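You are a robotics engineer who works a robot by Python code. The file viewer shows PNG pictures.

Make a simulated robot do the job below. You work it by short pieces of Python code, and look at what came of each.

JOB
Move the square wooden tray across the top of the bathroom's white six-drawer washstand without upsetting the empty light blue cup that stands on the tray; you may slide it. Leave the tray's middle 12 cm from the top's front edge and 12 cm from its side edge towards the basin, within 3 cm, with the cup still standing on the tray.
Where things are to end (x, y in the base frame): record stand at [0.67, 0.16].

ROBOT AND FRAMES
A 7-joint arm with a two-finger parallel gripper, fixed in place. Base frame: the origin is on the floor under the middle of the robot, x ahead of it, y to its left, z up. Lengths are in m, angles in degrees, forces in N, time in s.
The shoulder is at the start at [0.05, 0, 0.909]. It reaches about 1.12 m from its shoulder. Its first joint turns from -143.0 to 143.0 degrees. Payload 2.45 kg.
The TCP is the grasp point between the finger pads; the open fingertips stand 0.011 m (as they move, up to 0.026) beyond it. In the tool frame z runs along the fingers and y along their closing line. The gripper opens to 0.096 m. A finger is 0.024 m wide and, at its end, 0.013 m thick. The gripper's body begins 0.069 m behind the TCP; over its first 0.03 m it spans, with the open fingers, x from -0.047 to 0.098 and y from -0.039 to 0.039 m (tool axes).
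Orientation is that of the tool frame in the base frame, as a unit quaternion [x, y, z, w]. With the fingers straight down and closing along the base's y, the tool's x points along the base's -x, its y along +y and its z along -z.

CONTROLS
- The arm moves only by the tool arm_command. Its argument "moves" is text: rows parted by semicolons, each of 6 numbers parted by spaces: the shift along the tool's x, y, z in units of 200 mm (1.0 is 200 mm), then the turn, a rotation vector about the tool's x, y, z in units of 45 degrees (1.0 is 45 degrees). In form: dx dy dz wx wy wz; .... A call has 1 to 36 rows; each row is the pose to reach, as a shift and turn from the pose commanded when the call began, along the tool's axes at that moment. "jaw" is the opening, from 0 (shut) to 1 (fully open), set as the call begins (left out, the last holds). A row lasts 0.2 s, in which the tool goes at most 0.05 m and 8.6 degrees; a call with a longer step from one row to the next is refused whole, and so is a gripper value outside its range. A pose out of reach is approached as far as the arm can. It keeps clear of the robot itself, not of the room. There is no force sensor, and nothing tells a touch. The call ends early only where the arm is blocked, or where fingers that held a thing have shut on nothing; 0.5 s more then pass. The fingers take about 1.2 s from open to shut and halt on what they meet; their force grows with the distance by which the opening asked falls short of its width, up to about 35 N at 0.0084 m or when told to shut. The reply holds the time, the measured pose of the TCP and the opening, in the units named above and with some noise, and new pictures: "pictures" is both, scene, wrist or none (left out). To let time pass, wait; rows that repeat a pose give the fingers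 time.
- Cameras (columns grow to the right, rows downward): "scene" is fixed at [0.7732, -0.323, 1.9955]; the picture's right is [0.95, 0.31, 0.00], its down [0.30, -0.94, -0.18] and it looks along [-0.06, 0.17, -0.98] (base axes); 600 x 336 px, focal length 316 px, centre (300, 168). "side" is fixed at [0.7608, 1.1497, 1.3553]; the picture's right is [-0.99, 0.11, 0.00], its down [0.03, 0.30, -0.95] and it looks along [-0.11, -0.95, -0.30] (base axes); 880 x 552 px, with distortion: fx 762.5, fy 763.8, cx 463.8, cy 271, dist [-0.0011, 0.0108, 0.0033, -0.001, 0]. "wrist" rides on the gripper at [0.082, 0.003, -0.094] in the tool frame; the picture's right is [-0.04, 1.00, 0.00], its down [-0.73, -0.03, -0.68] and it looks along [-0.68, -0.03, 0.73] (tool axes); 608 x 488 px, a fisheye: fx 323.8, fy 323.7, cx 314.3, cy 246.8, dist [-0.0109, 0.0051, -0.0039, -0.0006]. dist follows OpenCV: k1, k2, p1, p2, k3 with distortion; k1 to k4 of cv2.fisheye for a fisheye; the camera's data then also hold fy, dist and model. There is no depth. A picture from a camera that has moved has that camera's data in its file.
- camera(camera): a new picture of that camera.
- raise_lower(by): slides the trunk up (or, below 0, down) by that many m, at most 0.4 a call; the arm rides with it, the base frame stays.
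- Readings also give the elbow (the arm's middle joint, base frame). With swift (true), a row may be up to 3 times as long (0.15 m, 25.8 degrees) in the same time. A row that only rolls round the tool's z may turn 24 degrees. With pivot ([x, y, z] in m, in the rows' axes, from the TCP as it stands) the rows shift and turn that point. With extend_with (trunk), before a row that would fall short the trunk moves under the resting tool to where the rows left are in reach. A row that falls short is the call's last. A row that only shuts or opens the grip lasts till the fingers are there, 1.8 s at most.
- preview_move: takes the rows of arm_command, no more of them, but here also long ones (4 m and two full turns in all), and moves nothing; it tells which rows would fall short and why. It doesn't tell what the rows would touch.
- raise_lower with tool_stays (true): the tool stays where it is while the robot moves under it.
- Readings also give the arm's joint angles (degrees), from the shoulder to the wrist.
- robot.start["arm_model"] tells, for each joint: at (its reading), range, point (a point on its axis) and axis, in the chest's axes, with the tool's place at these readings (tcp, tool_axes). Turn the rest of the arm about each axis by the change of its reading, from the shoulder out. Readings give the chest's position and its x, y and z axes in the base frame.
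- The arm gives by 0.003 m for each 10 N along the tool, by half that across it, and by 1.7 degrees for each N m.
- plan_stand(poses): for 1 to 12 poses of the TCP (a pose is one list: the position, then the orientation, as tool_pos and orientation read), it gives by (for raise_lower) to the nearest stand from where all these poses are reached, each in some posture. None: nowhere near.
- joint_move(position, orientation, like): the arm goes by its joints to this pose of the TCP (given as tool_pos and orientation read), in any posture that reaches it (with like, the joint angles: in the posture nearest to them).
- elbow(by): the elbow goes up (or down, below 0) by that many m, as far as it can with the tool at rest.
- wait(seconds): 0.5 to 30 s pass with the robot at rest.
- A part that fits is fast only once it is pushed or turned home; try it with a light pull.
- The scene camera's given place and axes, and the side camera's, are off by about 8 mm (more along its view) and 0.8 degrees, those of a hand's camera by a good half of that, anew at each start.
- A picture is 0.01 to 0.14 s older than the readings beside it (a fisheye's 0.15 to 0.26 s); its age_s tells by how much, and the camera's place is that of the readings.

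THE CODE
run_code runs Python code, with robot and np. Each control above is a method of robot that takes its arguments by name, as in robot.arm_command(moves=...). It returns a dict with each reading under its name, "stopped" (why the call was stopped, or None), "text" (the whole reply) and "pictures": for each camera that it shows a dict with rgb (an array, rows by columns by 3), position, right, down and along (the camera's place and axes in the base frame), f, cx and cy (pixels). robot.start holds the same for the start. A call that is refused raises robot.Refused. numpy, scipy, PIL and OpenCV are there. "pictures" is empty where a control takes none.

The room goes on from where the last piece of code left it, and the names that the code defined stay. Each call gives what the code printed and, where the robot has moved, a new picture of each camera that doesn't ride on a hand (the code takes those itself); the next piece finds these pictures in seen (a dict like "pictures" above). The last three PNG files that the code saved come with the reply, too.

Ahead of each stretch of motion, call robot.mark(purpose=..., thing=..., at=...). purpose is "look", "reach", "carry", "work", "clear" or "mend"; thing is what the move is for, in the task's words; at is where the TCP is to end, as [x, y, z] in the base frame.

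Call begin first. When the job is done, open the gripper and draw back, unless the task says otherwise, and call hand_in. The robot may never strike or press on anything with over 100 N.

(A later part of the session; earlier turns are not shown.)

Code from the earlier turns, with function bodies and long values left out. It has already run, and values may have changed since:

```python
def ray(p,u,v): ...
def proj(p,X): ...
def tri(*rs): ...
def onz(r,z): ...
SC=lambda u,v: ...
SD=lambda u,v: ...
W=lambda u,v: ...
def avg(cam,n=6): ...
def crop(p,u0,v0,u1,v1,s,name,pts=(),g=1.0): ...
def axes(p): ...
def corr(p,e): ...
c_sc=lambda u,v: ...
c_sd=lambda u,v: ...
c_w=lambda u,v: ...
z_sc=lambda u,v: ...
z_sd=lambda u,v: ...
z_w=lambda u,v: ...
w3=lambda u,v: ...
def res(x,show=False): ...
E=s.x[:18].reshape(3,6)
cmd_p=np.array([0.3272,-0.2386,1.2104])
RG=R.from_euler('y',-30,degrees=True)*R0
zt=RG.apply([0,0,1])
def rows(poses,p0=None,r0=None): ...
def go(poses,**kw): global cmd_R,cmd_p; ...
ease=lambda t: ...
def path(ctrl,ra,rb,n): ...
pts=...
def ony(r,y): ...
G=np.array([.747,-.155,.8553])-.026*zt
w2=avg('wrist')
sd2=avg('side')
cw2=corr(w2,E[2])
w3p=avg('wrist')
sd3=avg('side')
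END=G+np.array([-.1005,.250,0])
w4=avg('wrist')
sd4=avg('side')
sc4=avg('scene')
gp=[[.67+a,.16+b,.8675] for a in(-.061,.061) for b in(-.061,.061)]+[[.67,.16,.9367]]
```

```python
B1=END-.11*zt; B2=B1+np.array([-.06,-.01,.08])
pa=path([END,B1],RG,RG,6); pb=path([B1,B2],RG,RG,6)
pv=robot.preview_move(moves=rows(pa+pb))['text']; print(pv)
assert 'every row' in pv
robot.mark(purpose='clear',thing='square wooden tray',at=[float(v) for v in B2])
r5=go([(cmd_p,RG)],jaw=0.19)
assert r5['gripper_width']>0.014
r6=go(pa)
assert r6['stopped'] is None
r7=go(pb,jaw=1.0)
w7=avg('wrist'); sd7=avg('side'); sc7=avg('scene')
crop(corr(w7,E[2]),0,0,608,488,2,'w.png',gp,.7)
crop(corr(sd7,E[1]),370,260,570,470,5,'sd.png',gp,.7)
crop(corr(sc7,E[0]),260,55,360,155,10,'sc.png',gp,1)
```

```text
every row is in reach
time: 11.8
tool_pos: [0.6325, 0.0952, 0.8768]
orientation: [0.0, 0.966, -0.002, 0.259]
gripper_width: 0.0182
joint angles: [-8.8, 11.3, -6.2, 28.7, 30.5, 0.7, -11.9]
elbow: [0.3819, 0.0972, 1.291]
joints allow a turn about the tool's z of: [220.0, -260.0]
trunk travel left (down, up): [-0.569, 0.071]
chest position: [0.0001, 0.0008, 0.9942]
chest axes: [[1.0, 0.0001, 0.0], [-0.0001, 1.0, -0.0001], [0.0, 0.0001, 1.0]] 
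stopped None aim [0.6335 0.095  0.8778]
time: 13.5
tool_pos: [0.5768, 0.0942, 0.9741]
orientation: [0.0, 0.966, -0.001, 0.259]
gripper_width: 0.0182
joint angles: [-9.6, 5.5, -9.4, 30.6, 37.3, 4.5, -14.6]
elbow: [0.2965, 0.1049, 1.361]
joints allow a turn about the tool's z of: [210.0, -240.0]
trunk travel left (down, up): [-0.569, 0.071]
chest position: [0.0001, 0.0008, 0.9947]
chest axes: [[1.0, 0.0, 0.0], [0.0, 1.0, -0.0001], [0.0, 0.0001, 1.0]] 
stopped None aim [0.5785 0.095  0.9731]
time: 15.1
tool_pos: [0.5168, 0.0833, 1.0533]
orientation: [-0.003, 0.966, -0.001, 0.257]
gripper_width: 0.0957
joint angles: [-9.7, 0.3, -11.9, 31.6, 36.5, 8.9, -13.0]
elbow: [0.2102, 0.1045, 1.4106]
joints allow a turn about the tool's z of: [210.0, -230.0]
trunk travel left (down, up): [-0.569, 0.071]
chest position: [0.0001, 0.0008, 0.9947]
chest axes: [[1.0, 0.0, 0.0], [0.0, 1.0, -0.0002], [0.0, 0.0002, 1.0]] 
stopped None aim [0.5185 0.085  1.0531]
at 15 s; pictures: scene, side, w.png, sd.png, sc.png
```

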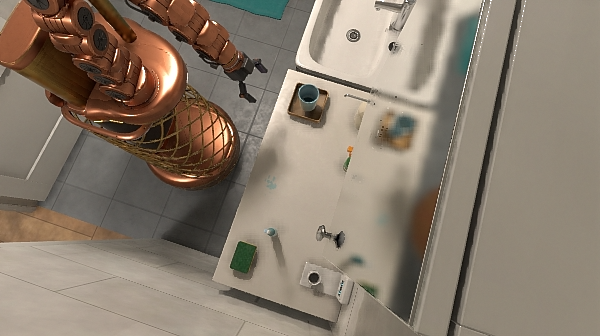

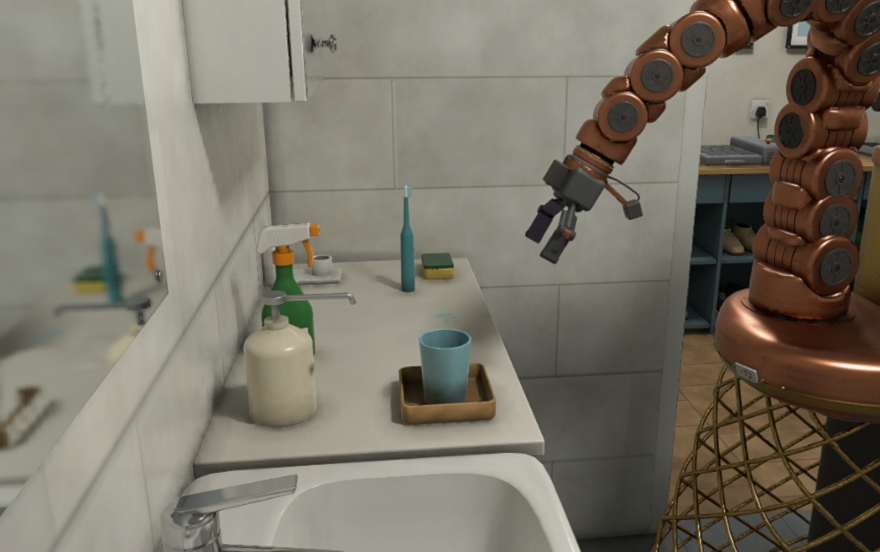

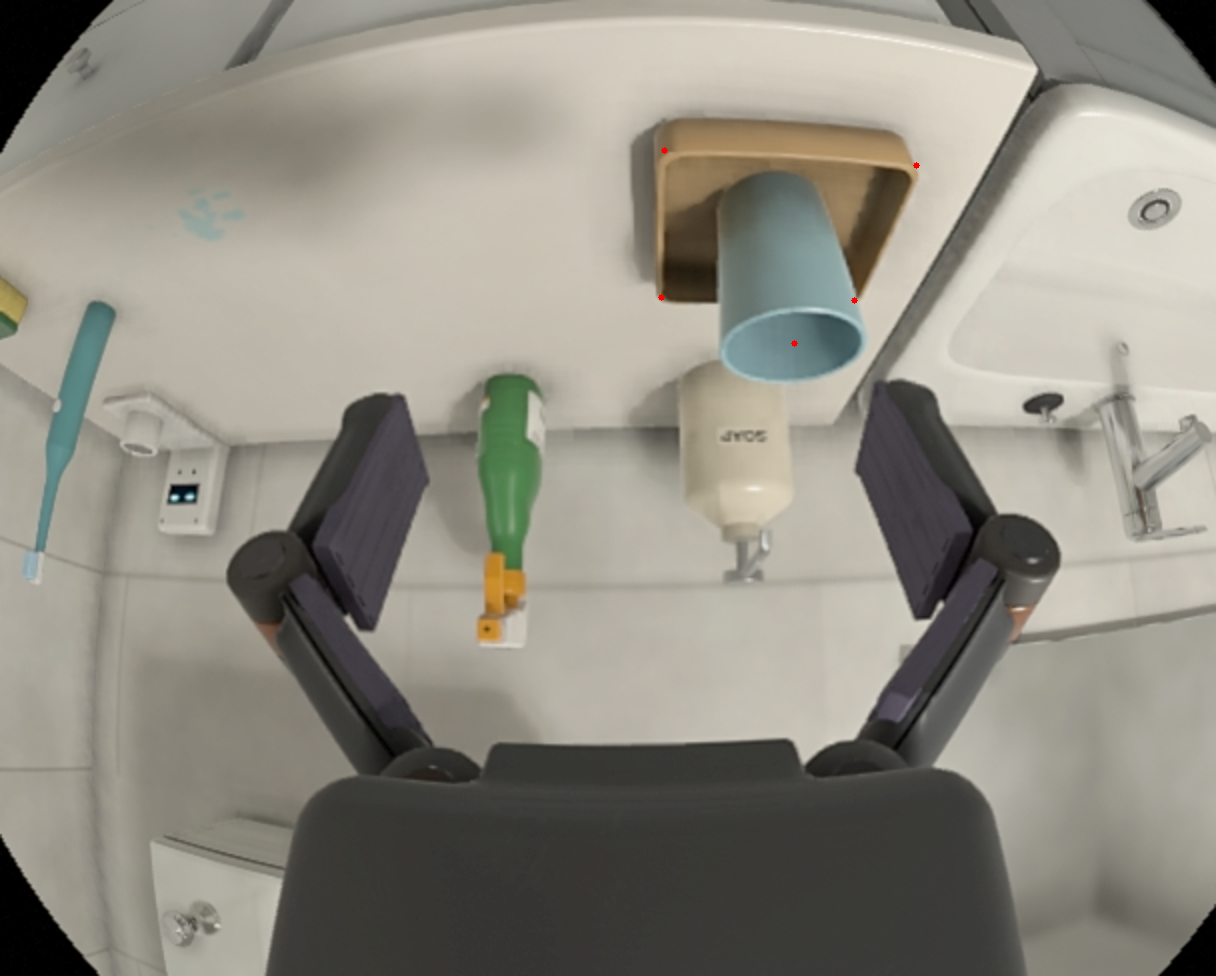

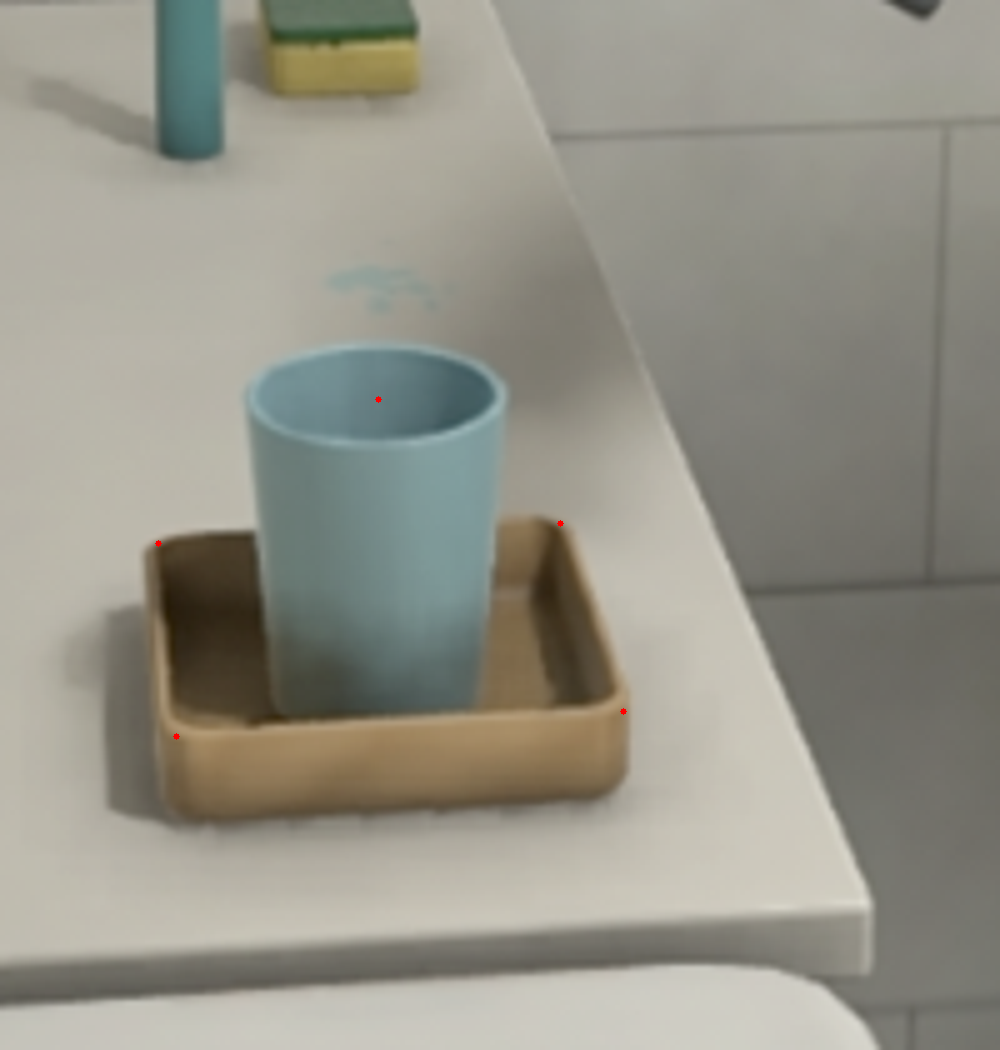

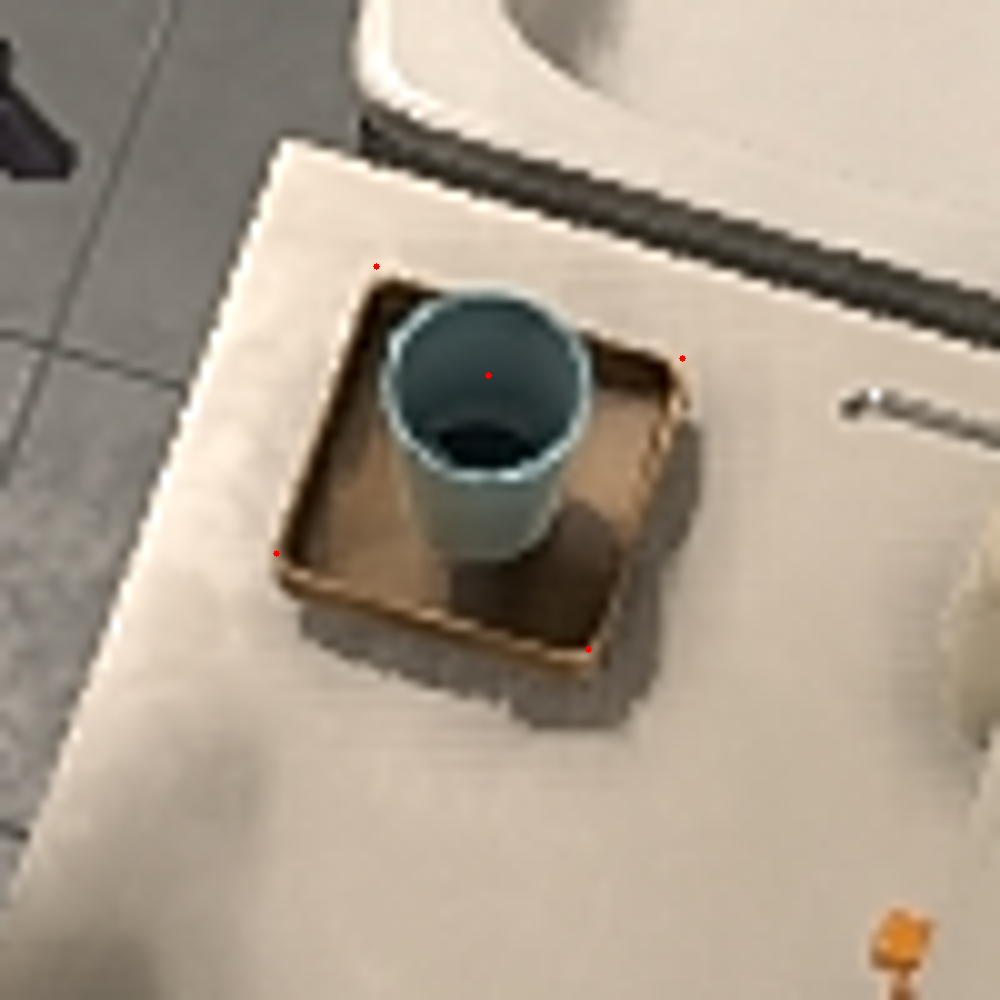

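Request:
hand_in()

```text
Handed in.
```

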